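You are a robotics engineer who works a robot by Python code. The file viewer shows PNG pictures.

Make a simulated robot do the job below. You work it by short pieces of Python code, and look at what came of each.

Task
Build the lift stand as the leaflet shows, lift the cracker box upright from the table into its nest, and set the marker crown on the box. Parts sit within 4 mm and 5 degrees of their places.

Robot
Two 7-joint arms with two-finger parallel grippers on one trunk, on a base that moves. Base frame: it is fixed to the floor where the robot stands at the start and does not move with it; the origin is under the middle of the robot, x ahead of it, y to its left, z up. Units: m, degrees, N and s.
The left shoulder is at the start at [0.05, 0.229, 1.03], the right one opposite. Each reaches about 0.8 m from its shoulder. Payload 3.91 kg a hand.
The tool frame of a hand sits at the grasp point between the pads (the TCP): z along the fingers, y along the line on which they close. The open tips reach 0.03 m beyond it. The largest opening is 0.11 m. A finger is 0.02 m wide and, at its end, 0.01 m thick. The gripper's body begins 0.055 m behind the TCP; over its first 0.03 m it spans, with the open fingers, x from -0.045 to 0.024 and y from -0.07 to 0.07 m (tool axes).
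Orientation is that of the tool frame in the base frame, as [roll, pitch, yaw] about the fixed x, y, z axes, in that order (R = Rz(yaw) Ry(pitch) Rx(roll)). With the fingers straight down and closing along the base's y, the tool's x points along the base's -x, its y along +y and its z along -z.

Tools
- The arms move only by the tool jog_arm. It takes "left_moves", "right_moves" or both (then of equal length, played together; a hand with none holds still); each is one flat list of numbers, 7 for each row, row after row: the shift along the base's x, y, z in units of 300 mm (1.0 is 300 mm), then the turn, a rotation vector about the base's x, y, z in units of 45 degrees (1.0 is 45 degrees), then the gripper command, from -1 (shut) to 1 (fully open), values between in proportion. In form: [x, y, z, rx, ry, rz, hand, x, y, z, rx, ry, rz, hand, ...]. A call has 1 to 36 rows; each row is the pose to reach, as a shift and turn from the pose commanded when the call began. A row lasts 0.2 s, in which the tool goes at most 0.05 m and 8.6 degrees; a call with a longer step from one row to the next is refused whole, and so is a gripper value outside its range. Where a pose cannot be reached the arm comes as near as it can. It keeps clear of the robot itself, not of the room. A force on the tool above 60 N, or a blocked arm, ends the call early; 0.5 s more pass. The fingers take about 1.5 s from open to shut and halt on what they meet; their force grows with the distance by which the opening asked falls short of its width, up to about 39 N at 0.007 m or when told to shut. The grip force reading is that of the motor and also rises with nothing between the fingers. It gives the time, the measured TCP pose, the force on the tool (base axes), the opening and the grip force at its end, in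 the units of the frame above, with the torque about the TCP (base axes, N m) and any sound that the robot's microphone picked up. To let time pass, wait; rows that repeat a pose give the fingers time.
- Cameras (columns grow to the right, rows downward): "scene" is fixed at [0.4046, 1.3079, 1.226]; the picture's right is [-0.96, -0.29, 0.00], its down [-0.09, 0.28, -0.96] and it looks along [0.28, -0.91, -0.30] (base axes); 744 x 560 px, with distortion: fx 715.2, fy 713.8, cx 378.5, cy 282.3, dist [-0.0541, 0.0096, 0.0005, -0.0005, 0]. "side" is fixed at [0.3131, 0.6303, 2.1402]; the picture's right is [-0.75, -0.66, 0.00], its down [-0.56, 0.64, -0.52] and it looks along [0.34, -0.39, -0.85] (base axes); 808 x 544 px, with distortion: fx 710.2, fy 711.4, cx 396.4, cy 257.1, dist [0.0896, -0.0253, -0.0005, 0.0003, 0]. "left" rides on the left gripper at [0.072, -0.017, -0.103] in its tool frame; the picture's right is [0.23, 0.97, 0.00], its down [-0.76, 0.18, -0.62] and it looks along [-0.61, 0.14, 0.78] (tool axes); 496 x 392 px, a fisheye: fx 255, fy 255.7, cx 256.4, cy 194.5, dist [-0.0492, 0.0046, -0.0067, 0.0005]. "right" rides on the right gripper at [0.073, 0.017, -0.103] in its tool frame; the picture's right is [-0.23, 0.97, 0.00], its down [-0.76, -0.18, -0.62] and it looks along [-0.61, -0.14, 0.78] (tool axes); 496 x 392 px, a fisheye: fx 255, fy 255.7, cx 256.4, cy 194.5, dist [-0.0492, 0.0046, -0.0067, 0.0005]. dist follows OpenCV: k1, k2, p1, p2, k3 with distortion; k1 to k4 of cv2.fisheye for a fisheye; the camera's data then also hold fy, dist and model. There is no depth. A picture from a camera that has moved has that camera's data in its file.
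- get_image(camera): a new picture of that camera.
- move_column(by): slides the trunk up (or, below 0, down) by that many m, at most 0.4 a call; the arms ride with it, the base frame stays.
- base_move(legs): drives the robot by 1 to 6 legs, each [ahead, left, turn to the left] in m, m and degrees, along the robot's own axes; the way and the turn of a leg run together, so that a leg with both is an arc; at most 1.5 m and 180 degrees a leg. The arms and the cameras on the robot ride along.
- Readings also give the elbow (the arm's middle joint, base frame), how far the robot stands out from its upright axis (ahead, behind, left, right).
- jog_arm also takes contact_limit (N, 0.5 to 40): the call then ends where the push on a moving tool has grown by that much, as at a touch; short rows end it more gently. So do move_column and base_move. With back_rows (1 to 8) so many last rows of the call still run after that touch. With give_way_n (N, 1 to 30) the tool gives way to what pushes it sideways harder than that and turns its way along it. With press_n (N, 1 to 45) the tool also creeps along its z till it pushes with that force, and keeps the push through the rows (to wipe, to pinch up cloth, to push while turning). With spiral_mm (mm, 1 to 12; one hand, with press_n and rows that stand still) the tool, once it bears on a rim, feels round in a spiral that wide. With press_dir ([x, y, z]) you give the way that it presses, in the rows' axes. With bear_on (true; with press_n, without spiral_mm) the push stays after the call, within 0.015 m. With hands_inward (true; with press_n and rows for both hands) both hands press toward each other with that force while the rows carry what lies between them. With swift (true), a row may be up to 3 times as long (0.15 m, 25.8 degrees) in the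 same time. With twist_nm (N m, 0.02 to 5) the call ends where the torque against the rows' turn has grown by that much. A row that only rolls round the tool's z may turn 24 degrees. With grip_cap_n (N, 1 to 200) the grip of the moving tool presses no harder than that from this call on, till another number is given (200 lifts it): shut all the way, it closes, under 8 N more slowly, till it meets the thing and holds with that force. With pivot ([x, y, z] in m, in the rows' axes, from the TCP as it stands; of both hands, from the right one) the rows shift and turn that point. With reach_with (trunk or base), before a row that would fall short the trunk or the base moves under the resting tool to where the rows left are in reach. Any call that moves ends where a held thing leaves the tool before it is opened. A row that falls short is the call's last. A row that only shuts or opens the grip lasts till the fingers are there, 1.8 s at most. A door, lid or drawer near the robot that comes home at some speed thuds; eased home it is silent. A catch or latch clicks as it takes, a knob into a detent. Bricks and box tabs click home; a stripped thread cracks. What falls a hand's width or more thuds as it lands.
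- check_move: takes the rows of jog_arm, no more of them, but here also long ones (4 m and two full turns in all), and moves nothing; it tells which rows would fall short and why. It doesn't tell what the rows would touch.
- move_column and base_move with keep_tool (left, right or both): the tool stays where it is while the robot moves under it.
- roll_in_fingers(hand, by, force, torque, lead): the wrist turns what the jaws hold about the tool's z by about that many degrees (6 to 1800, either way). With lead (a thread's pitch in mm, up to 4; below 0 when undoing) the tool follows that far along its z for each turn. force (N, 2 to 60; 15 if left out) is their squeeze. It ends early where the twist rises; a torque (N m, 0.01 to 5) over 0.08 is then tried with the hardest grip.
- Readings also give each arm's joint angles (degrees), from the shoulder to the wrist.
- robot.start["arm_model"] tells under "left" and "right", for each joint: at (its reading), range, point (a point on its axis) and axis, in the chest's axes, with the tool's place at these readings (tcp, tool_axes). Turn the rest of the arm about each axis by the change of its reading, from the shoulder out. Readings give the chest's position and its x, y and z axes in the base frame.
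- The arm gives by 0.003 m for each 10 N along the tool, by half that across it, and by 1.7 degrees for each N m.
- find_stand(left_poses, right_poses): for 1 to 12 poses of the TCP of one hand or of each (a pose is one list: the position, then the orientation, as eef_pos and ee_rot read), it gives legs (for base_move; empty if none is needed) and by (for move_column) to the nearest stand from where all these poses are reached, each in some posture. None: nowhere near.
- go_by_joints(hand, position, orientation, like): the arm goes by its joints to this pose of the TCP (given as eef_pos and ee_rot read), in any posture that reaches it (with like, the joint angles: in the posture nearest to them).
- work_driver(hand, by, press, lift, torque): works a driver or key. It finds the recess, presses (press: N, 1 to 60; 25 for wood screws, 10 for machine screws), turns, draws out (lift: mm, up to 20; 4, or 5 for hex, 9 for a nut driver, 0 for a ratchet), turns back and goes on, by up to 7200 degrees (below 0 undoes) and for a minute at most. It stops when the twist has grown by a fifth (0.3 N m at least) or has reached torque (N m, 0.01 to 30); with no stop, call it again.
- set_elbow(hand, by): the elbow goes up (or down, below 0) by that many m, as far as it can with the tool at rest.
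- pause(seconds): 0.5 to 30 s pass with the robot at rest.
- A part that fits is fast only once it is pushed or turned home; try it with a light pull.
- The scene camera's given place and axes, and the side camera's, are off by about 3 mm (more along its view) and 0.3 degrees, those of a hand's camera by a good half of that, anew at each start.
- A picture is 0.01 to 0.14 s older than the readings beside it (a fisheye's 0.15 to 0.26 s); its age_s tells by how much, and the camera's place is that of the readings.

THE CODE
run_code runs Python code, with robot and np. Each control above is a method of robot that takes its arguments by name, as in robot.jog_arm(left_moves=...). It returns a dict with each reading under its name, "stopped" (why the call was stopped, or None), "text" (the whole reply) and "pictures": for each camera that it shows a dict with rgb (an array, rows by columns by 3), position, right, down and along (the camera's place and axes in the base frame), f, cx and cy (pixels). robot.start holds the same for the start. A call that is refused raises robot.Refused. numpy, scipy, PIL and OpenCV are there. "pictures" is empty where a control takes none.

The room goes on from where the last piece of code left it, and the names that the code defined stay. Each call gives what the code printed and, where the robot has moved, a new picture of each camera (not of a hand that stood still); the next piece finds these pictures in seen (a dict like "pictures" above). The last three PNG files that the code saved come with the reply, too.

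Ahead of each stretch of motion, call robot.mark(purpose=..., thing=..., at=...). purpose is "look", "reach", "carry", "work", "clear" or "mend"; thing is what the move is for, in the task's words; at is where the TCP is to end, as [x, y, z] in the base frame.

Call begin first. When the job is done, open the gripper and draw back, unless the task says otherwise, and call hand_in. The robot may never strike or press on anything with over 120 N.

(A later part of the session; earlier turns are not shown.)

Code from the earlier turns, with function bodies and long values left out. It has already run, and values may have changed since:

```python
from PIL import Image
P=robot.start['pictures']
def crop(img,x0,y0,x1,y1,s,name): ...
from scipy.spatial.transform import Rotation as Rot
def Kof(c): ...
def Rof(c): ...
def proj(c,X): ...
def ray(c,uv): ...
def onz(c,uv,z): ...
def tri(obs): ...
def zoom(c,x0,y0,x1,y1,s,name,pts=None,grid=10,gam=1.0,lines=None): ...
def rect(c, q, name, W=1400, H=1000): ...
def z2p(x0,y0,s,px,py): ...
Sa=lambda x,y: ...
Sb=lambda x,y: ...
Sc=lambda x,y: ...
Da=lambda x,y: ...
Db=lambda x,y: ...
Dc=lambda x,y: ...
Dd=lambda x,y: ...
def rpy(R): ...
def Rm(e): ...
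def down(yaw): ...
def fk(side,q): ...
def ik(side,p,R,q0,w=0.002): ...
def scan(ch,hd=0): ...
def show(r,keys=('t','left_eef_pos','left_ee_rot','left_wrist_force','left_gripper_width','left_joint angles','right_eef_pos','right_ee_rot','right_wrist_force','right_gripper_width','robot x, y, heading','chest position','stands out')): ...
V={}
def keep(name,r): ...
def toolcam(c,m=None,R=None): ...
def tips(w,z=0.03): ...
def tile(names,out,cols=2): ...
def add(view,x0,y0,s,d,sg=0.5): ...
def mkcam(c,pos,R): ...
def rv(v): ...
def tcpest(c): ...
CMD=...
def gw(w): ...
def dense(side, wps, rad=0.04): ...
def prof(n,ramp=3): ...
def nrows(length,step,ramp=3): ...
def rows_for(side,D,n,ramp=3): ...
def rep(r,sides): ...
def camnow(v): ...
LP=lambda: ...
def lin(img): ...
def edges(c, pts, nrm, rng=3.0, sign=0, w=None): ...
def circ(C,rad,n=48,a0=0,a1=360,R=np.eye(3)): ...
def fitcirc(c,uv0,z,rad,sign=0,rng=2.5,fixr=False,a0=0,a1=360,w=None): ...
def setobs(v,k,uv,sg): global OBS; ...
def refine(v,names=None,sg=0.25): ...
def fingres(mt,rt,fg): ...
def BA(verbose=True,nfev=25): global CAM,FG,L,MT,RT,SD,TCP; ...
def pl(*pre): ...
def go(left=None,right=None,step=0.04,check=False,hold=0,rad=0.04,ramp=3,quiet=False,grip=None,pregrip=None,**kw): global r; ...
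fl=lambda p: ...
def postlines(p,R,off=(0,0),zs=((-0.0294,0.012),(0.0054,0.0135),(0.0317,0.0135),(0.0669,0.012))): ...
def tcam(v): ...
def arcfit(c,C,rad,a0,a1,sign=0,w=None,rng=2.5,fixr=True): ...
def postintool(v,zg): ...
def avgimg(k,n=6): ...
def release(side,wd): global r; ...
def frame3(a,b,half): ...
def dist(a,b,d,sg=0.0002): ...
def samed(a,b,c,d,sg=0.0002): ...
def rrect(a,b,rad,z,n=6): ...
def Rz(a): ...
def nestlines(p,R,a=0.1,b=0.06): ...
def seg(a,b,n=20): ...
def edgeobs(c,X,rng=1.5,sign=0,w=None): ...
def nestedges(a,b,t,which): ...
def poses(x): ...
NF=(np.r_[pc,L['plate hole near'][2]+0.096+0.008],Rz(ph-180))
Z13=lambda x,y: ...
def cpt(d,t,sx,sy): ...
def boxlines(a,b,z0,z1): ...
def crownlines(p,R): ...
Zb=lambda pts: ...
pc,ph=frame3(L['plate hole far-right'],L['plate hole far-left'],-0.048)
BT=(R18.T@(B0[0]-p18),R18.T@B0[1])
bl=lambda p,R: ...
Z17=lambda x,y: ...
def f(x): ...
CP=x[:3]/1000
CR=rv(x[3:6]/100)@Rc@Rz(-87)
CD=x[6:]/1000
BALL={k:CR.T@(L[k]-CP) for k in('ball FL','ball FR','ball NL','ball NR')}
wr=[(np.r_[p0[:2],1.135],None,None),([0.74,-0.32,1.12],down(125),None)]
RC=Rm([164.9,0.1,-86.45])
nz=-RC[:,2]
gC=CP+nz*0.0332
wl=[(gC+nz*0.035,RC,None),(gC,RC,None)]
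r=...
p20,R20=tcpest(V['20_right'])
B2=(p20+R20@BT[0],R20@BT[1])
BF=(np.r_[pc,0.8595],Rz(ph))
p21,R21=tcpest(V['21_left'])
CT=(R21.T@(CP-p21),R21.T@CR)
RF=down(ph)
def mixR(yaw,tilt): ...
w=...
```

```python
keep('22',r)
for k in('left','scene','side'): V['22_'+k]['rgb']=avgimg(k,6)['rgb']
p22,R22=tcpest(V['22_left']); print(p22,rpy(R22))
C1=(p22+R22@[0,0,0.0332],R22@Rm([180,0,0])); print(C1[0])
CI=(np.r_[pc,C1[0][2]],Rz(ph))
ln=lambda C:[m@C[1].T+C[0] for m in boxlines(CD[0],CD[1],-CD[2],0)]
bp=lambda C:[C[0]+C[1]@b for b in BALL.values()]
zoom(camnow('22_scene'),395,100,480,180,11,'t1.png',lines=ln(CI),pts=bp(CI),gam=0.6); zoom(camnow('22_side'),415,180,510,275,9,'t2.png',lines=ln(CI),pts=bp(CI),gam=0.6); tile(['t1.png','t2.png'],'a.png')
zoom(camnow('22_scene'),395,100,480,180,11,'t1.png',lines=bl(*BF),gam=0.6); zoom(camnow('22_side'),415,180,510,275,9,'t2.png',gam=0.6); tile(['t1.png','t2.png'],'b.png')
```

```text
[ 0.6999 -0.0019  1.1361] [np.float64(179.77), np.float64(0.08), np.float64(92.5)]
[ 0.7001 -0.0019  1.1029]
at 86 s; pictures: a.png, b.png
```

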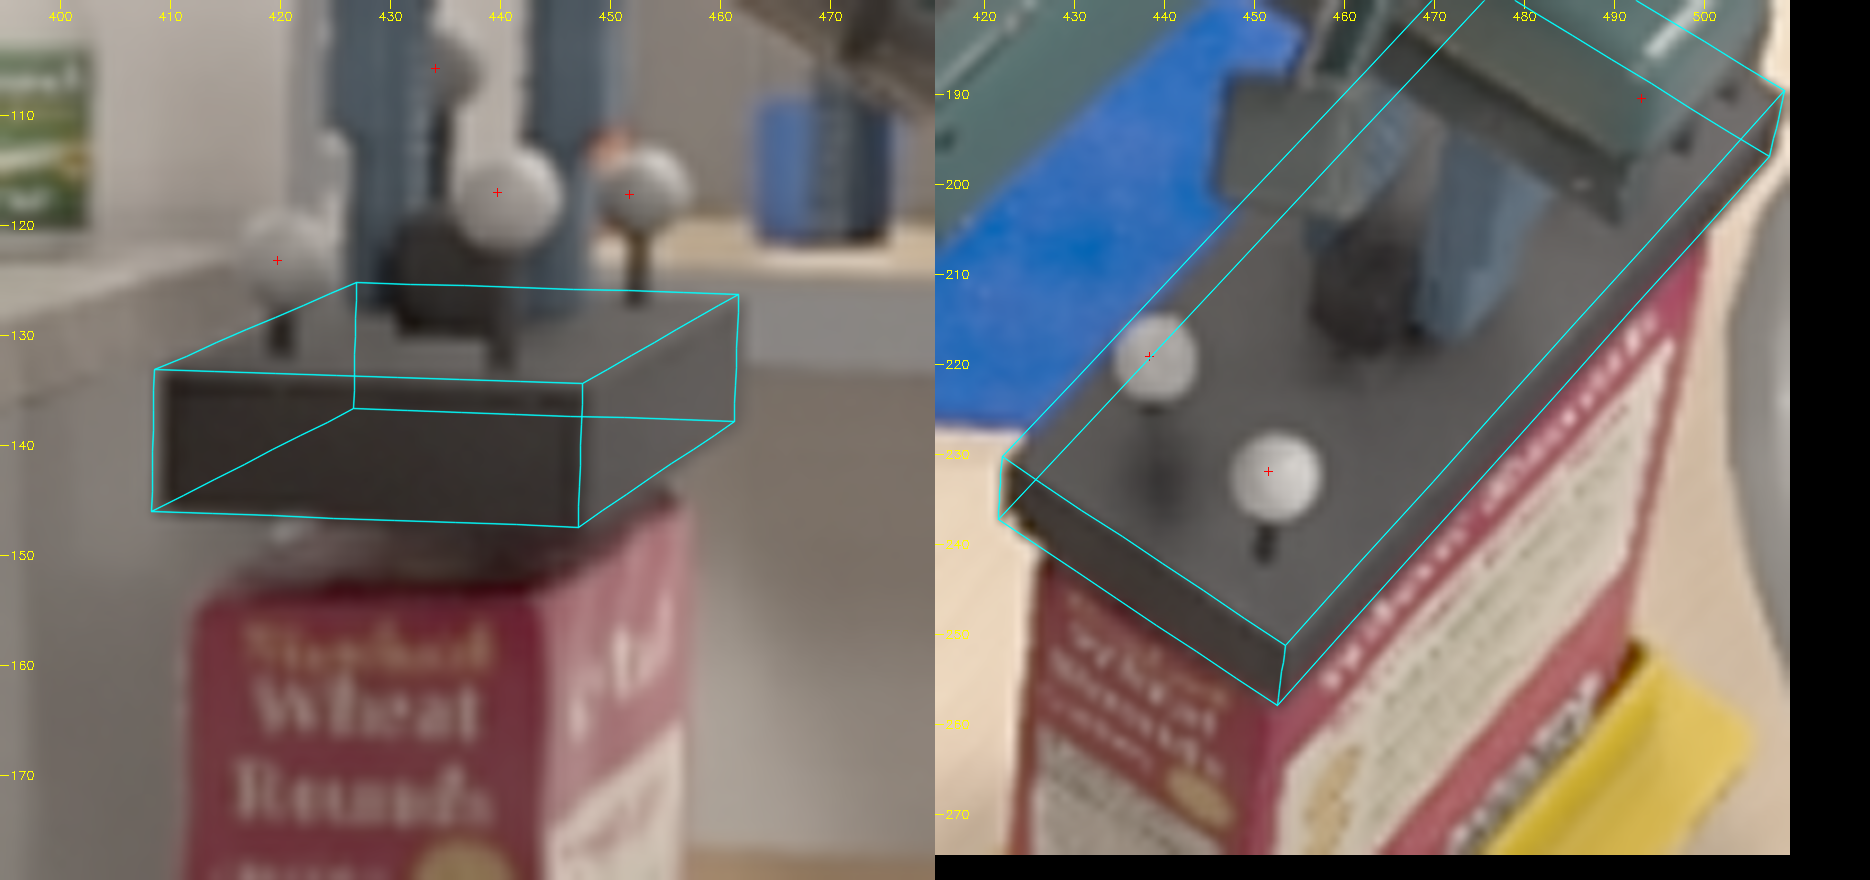

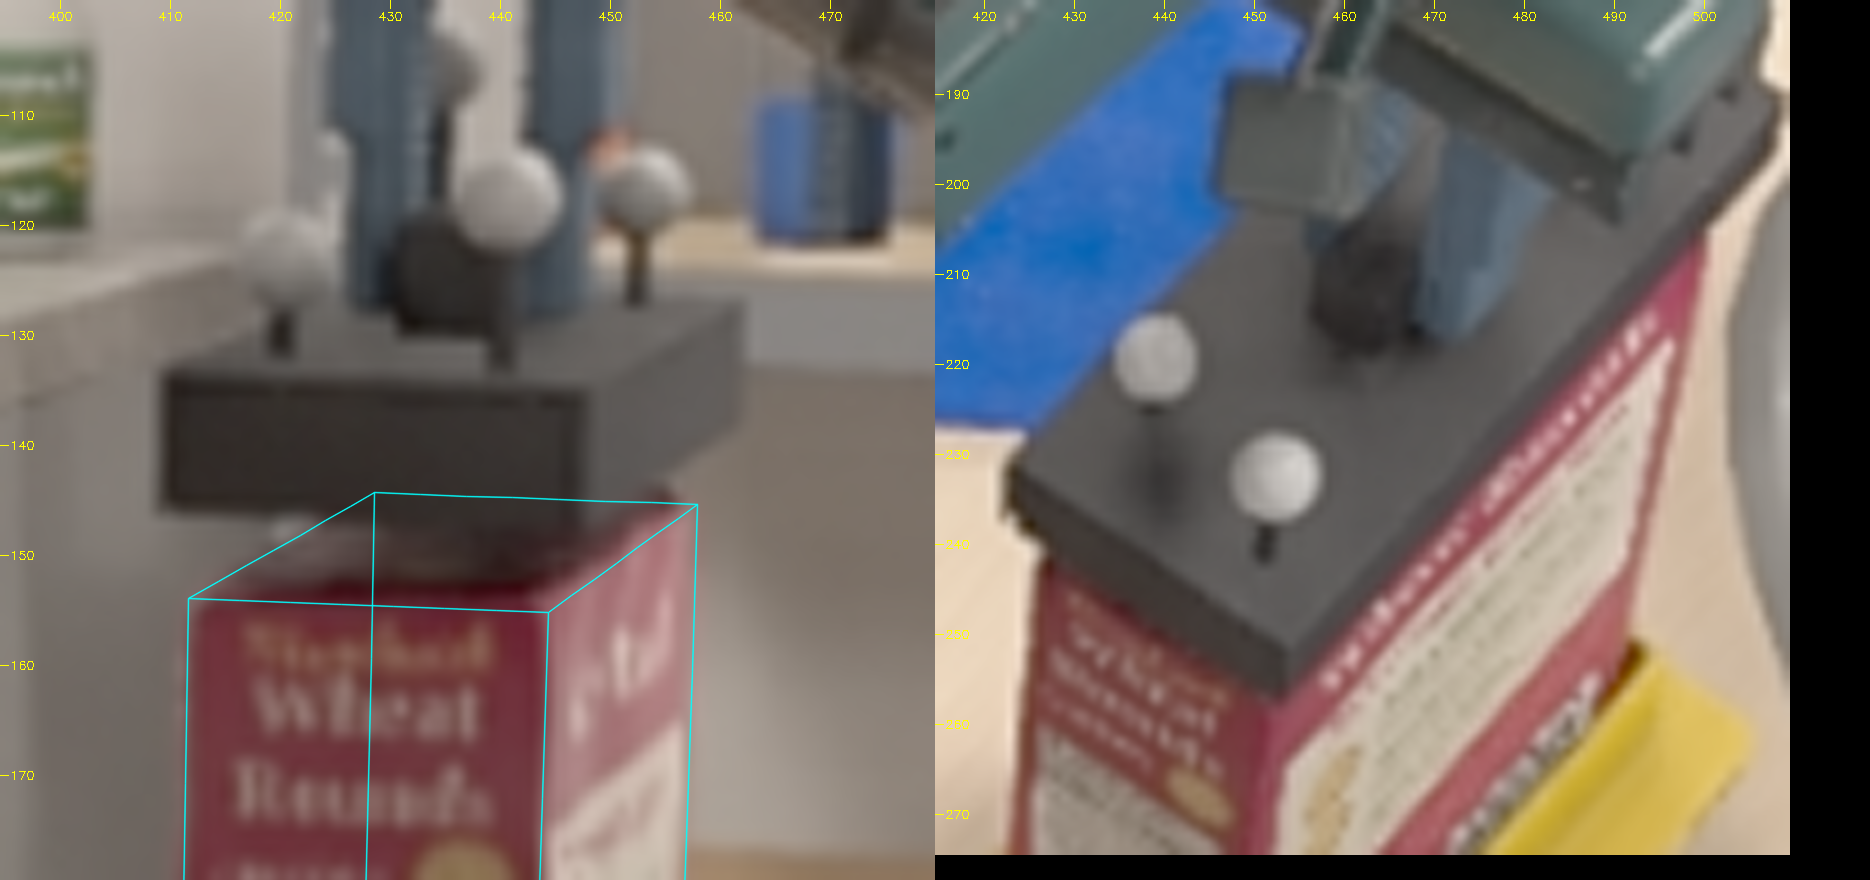

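```python
p0=CMD['left'][0].copy(); d=np.array([0.0009,0.0007,0])
robot.mark(purpose='carry',thing='marker crown, onto the box',at=fl(p0+d+[0,0,-0.029]))
go(left=[(p0+d+[0,0,-0.006],None,None),(p0+d+[0,0,-0.035],None,None)],step=0.004,ramp=1,rad=0.004,contact_limit=6)
```

```text
t 88.7 stopped: stopped in row 10 (left hand): the force on the tool changed by as much as was asked; the commanded pose now lies on the row's line, as far along as the tool got chest [0.3844, 0.0796, 1.1285]
  left [0.6994, 0.0008, 1.1056] [179.8, 0.1, 92.5] cmd [0.6994 0.0008 1.1056] F [0.2, 0.7, -0.6] M [-0.03, -0.02, 0.03] w 0.0171 39.1 q [113.3, 1.9, -81.5, 95.8, 114.1, -96.1, 9.6] elb [0.7188, 0.2979, 1.2539]
  > left joints allow a turn about the tool's z of: [180.0, -190.0]
  > stopped in row 10 (left hand): the force on the tool changed by as much as was asked; the commanded pose now lies on the row's line, as far along as the tool got
at 89 s; pictures: scene, left, side
```

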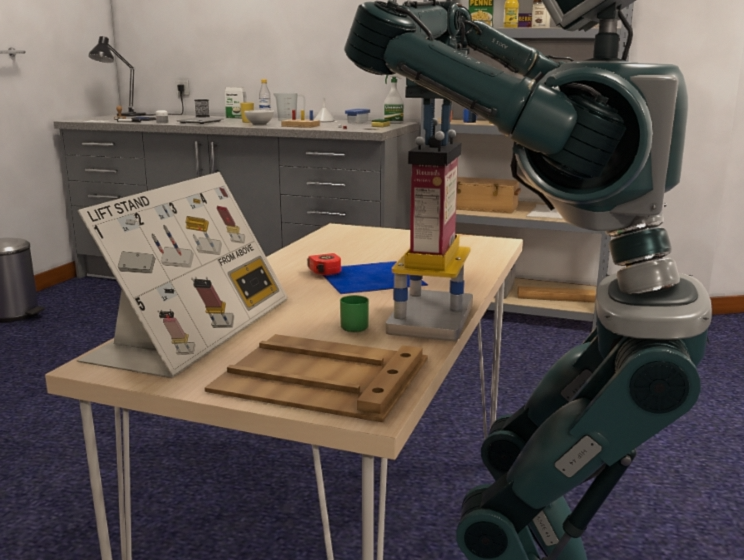

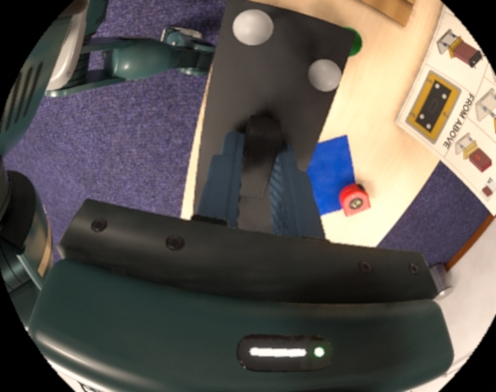

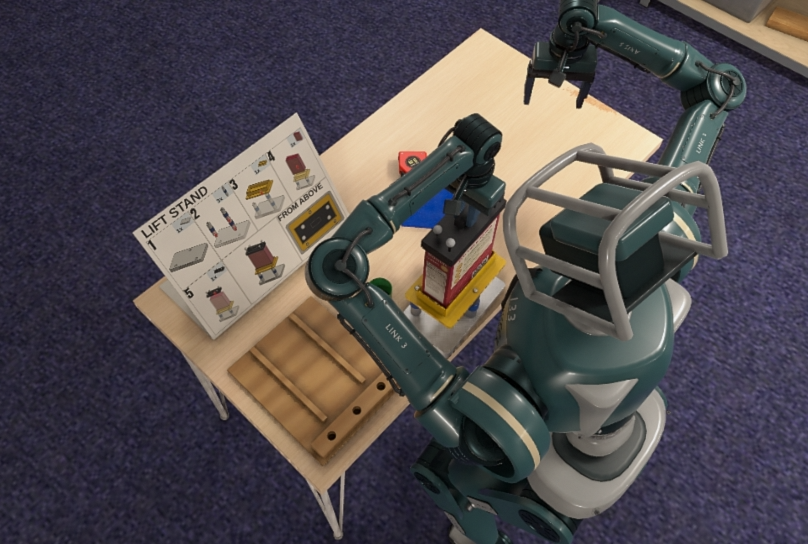

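```python
CMD['left'][0]=np.array([0.7005,0.0003,1.1056]); CMD['left'][1]=RF
p0=CMD['left'][0].copy()
w=[(np.r_[p0[:2],1.19],None,gw(0.06)),([0.73,0.2,1.185],down(115),1.0),([0.74,0.38,1.12],down(140),1.0)]
robot.mark(purpose='clear',thing='marker crown',at=fl(w[-1][0]))
release('left',0.042)
go(left=w,step=0.04,rad=0.03)
```

```text
released 0.0418 [-0.2, 0.6, 1.0] None
t 93.0 stopped: None chest [0.3851, 0.08, 1.1307]
  left [0.741, 0.3814, 1.1184] [-180.0, 0.2, 140.2] cmd [0.74 0.38 1.12] F [-1.0, -0.5, 0.1] M [0.01, 0.0, -0.01] w 0.1099 0.1 q [120.9, 67.8, -90.6, 115.0, 113.3, -109.8, 11.6] elb [0.5511, 0.5894, 1.2015]
  > left joints allow a turn about the tool's z of: [180.0, -160.0]
at 93 s; pictures: scene, left, side
```

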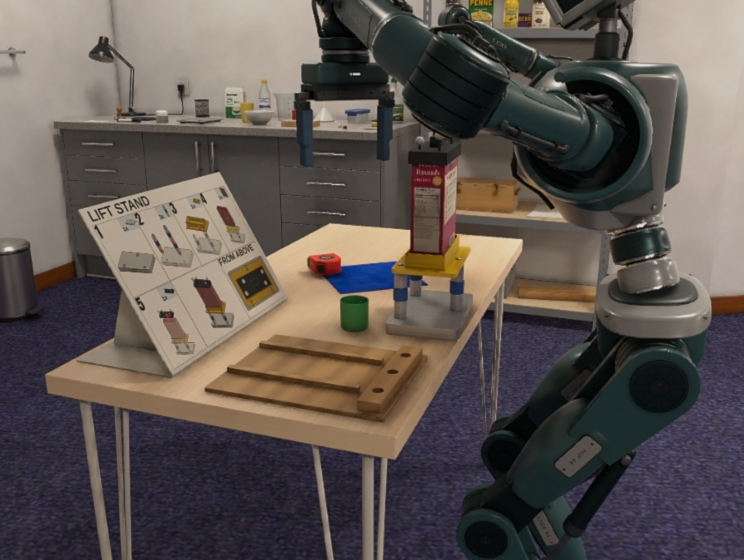

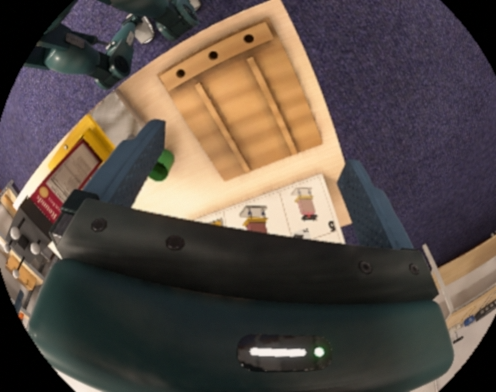

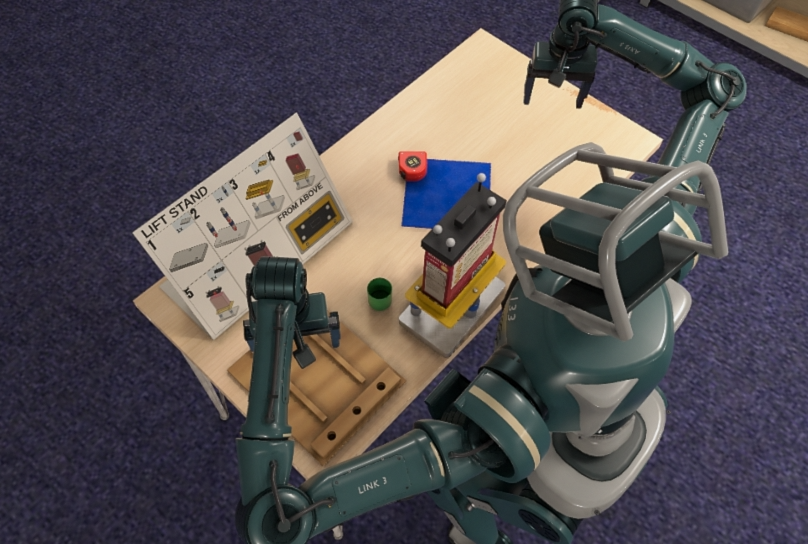

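```python
keep('23',r)
for k in('scene','side'): V['23_'+k]['rgb']=avgimg(k,6)['rgb']
CF=(np.r_[pc,1.072],Rz(ph))
L_=ln(CF)[:2]+nestlines(*NF)[:1]
zoom(camnow('23_scene'),375,120,485,345,5,'t1.png',lines=L_,pts=bp(CF),gam=0.7); zoom(camnow('23_side'),390,165,520,365,5.5,'t2.png',lines=L_,pts=bp(CF),gam=0.7); tile(['t1.png','t2.png'],'a.png')
cd=camnow('23_side')
for k,X in zip(BALL,bp(CF)):
    uv=proj(cd,X)[0]; x0,y0=int(uv[0])-7,int(uv[1])-7; g=cd['rgb'][y0:y0+15,x0:x0+15].min(2); m=np.clip(g-90,0,30)
    yy,xx=np.mgrid[y0:y0+15,x0:x0+15]; m=m*(np.hypot(xx-uv[0],yy-uv[1])<6.5); cen=np.array([(m*xx).sum(),(m*yy).sum()])/m.sum()
    print(k,((onz(cd,cen,X[2])-X)*1000).round(1))
A=P['side']['rgb'].astype(float); Bm=V['23_side']['rgb'].astype(float)
Image.fromarray(np.clip(0.5*A+0.5*Bm,0,255).astype(np.uint8)[100:480,120:540]).resize((1260,1140),Image.BICUBIC).save('b.png')
```

```text
ball FL [-0.4 -1.9  0. ]
ball FR [-0.1 -0.4  0. ]
ball NL [ 0.3 -1.5  0. ]
ball NR [ 0.4 -1.5  0. ]
at 93 s; pictures: a.png, b.png
```

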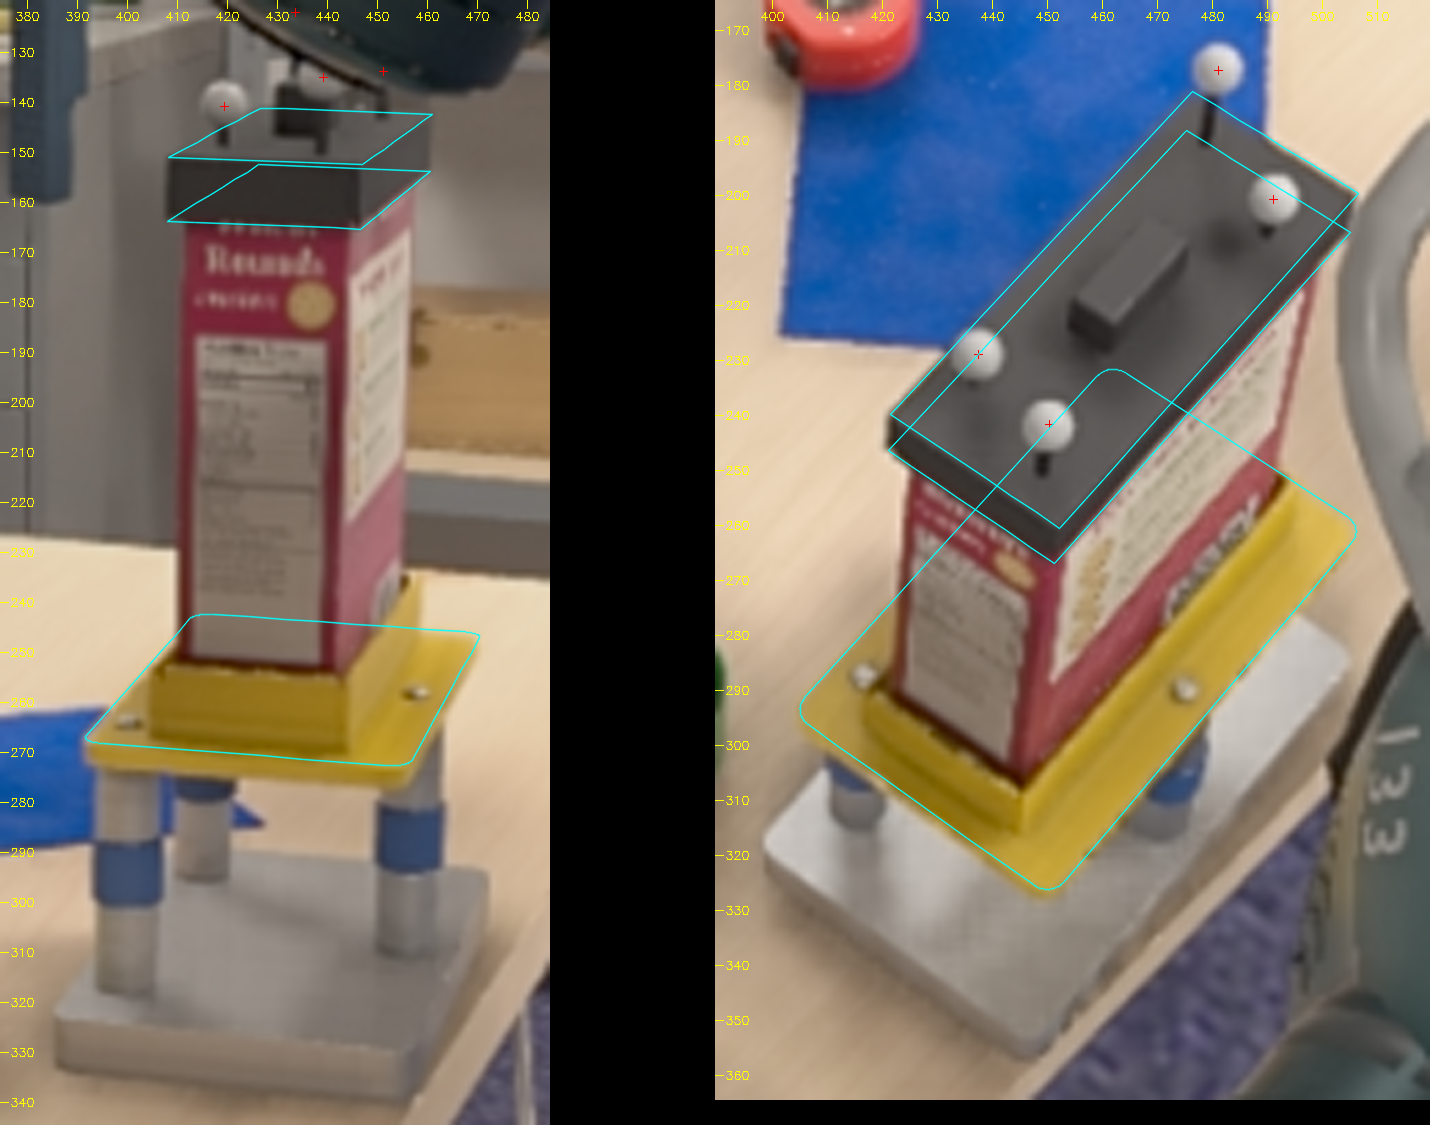

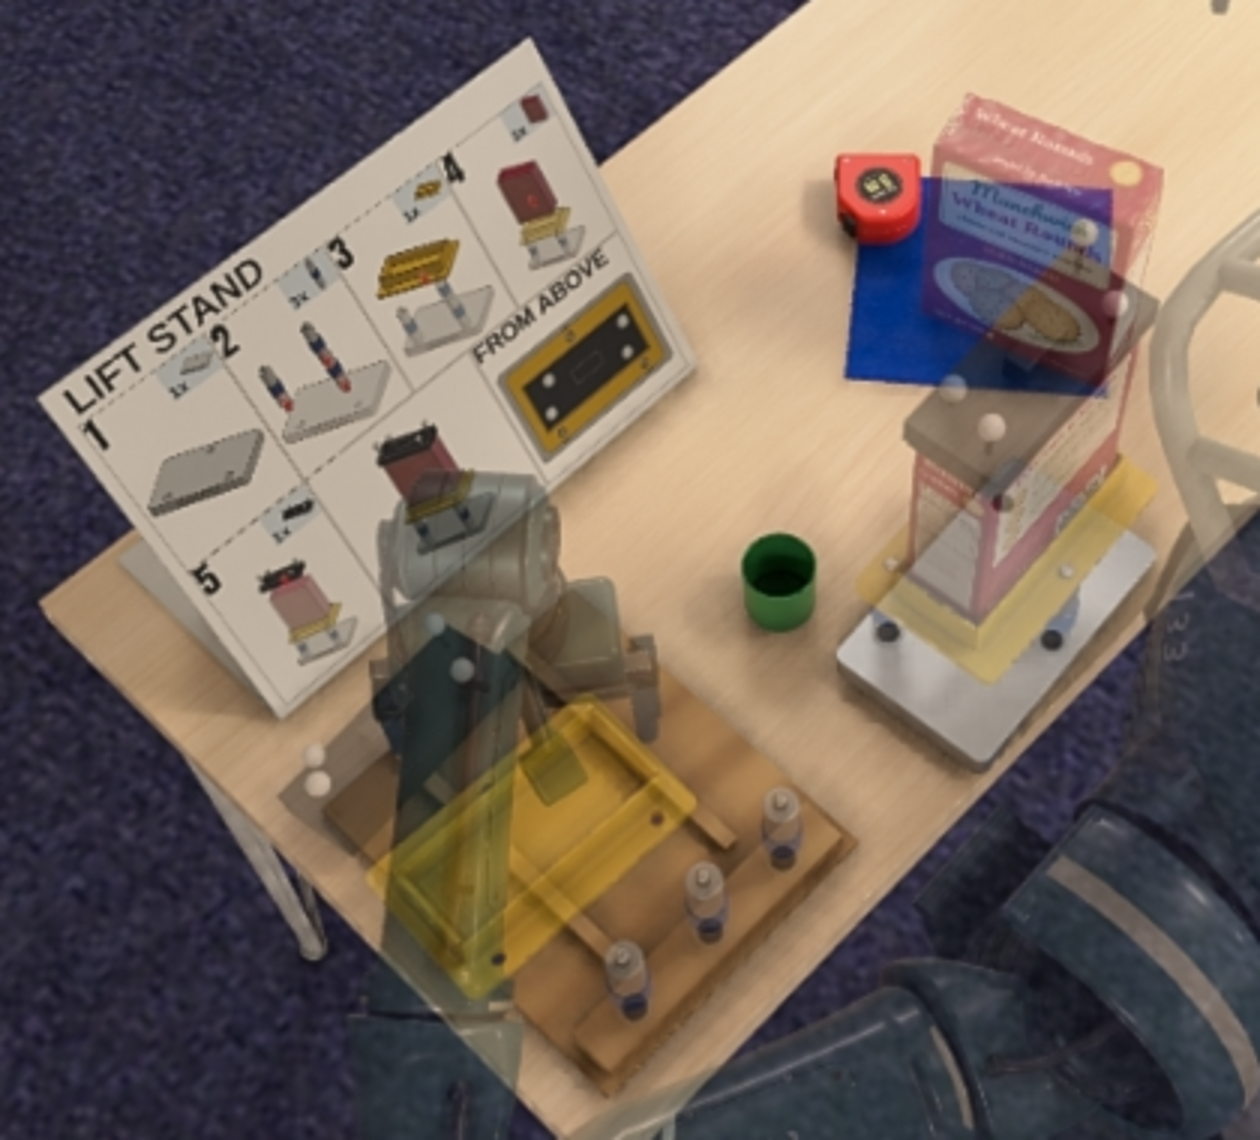

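Request:
hand_in()

```text
Handed in.
```

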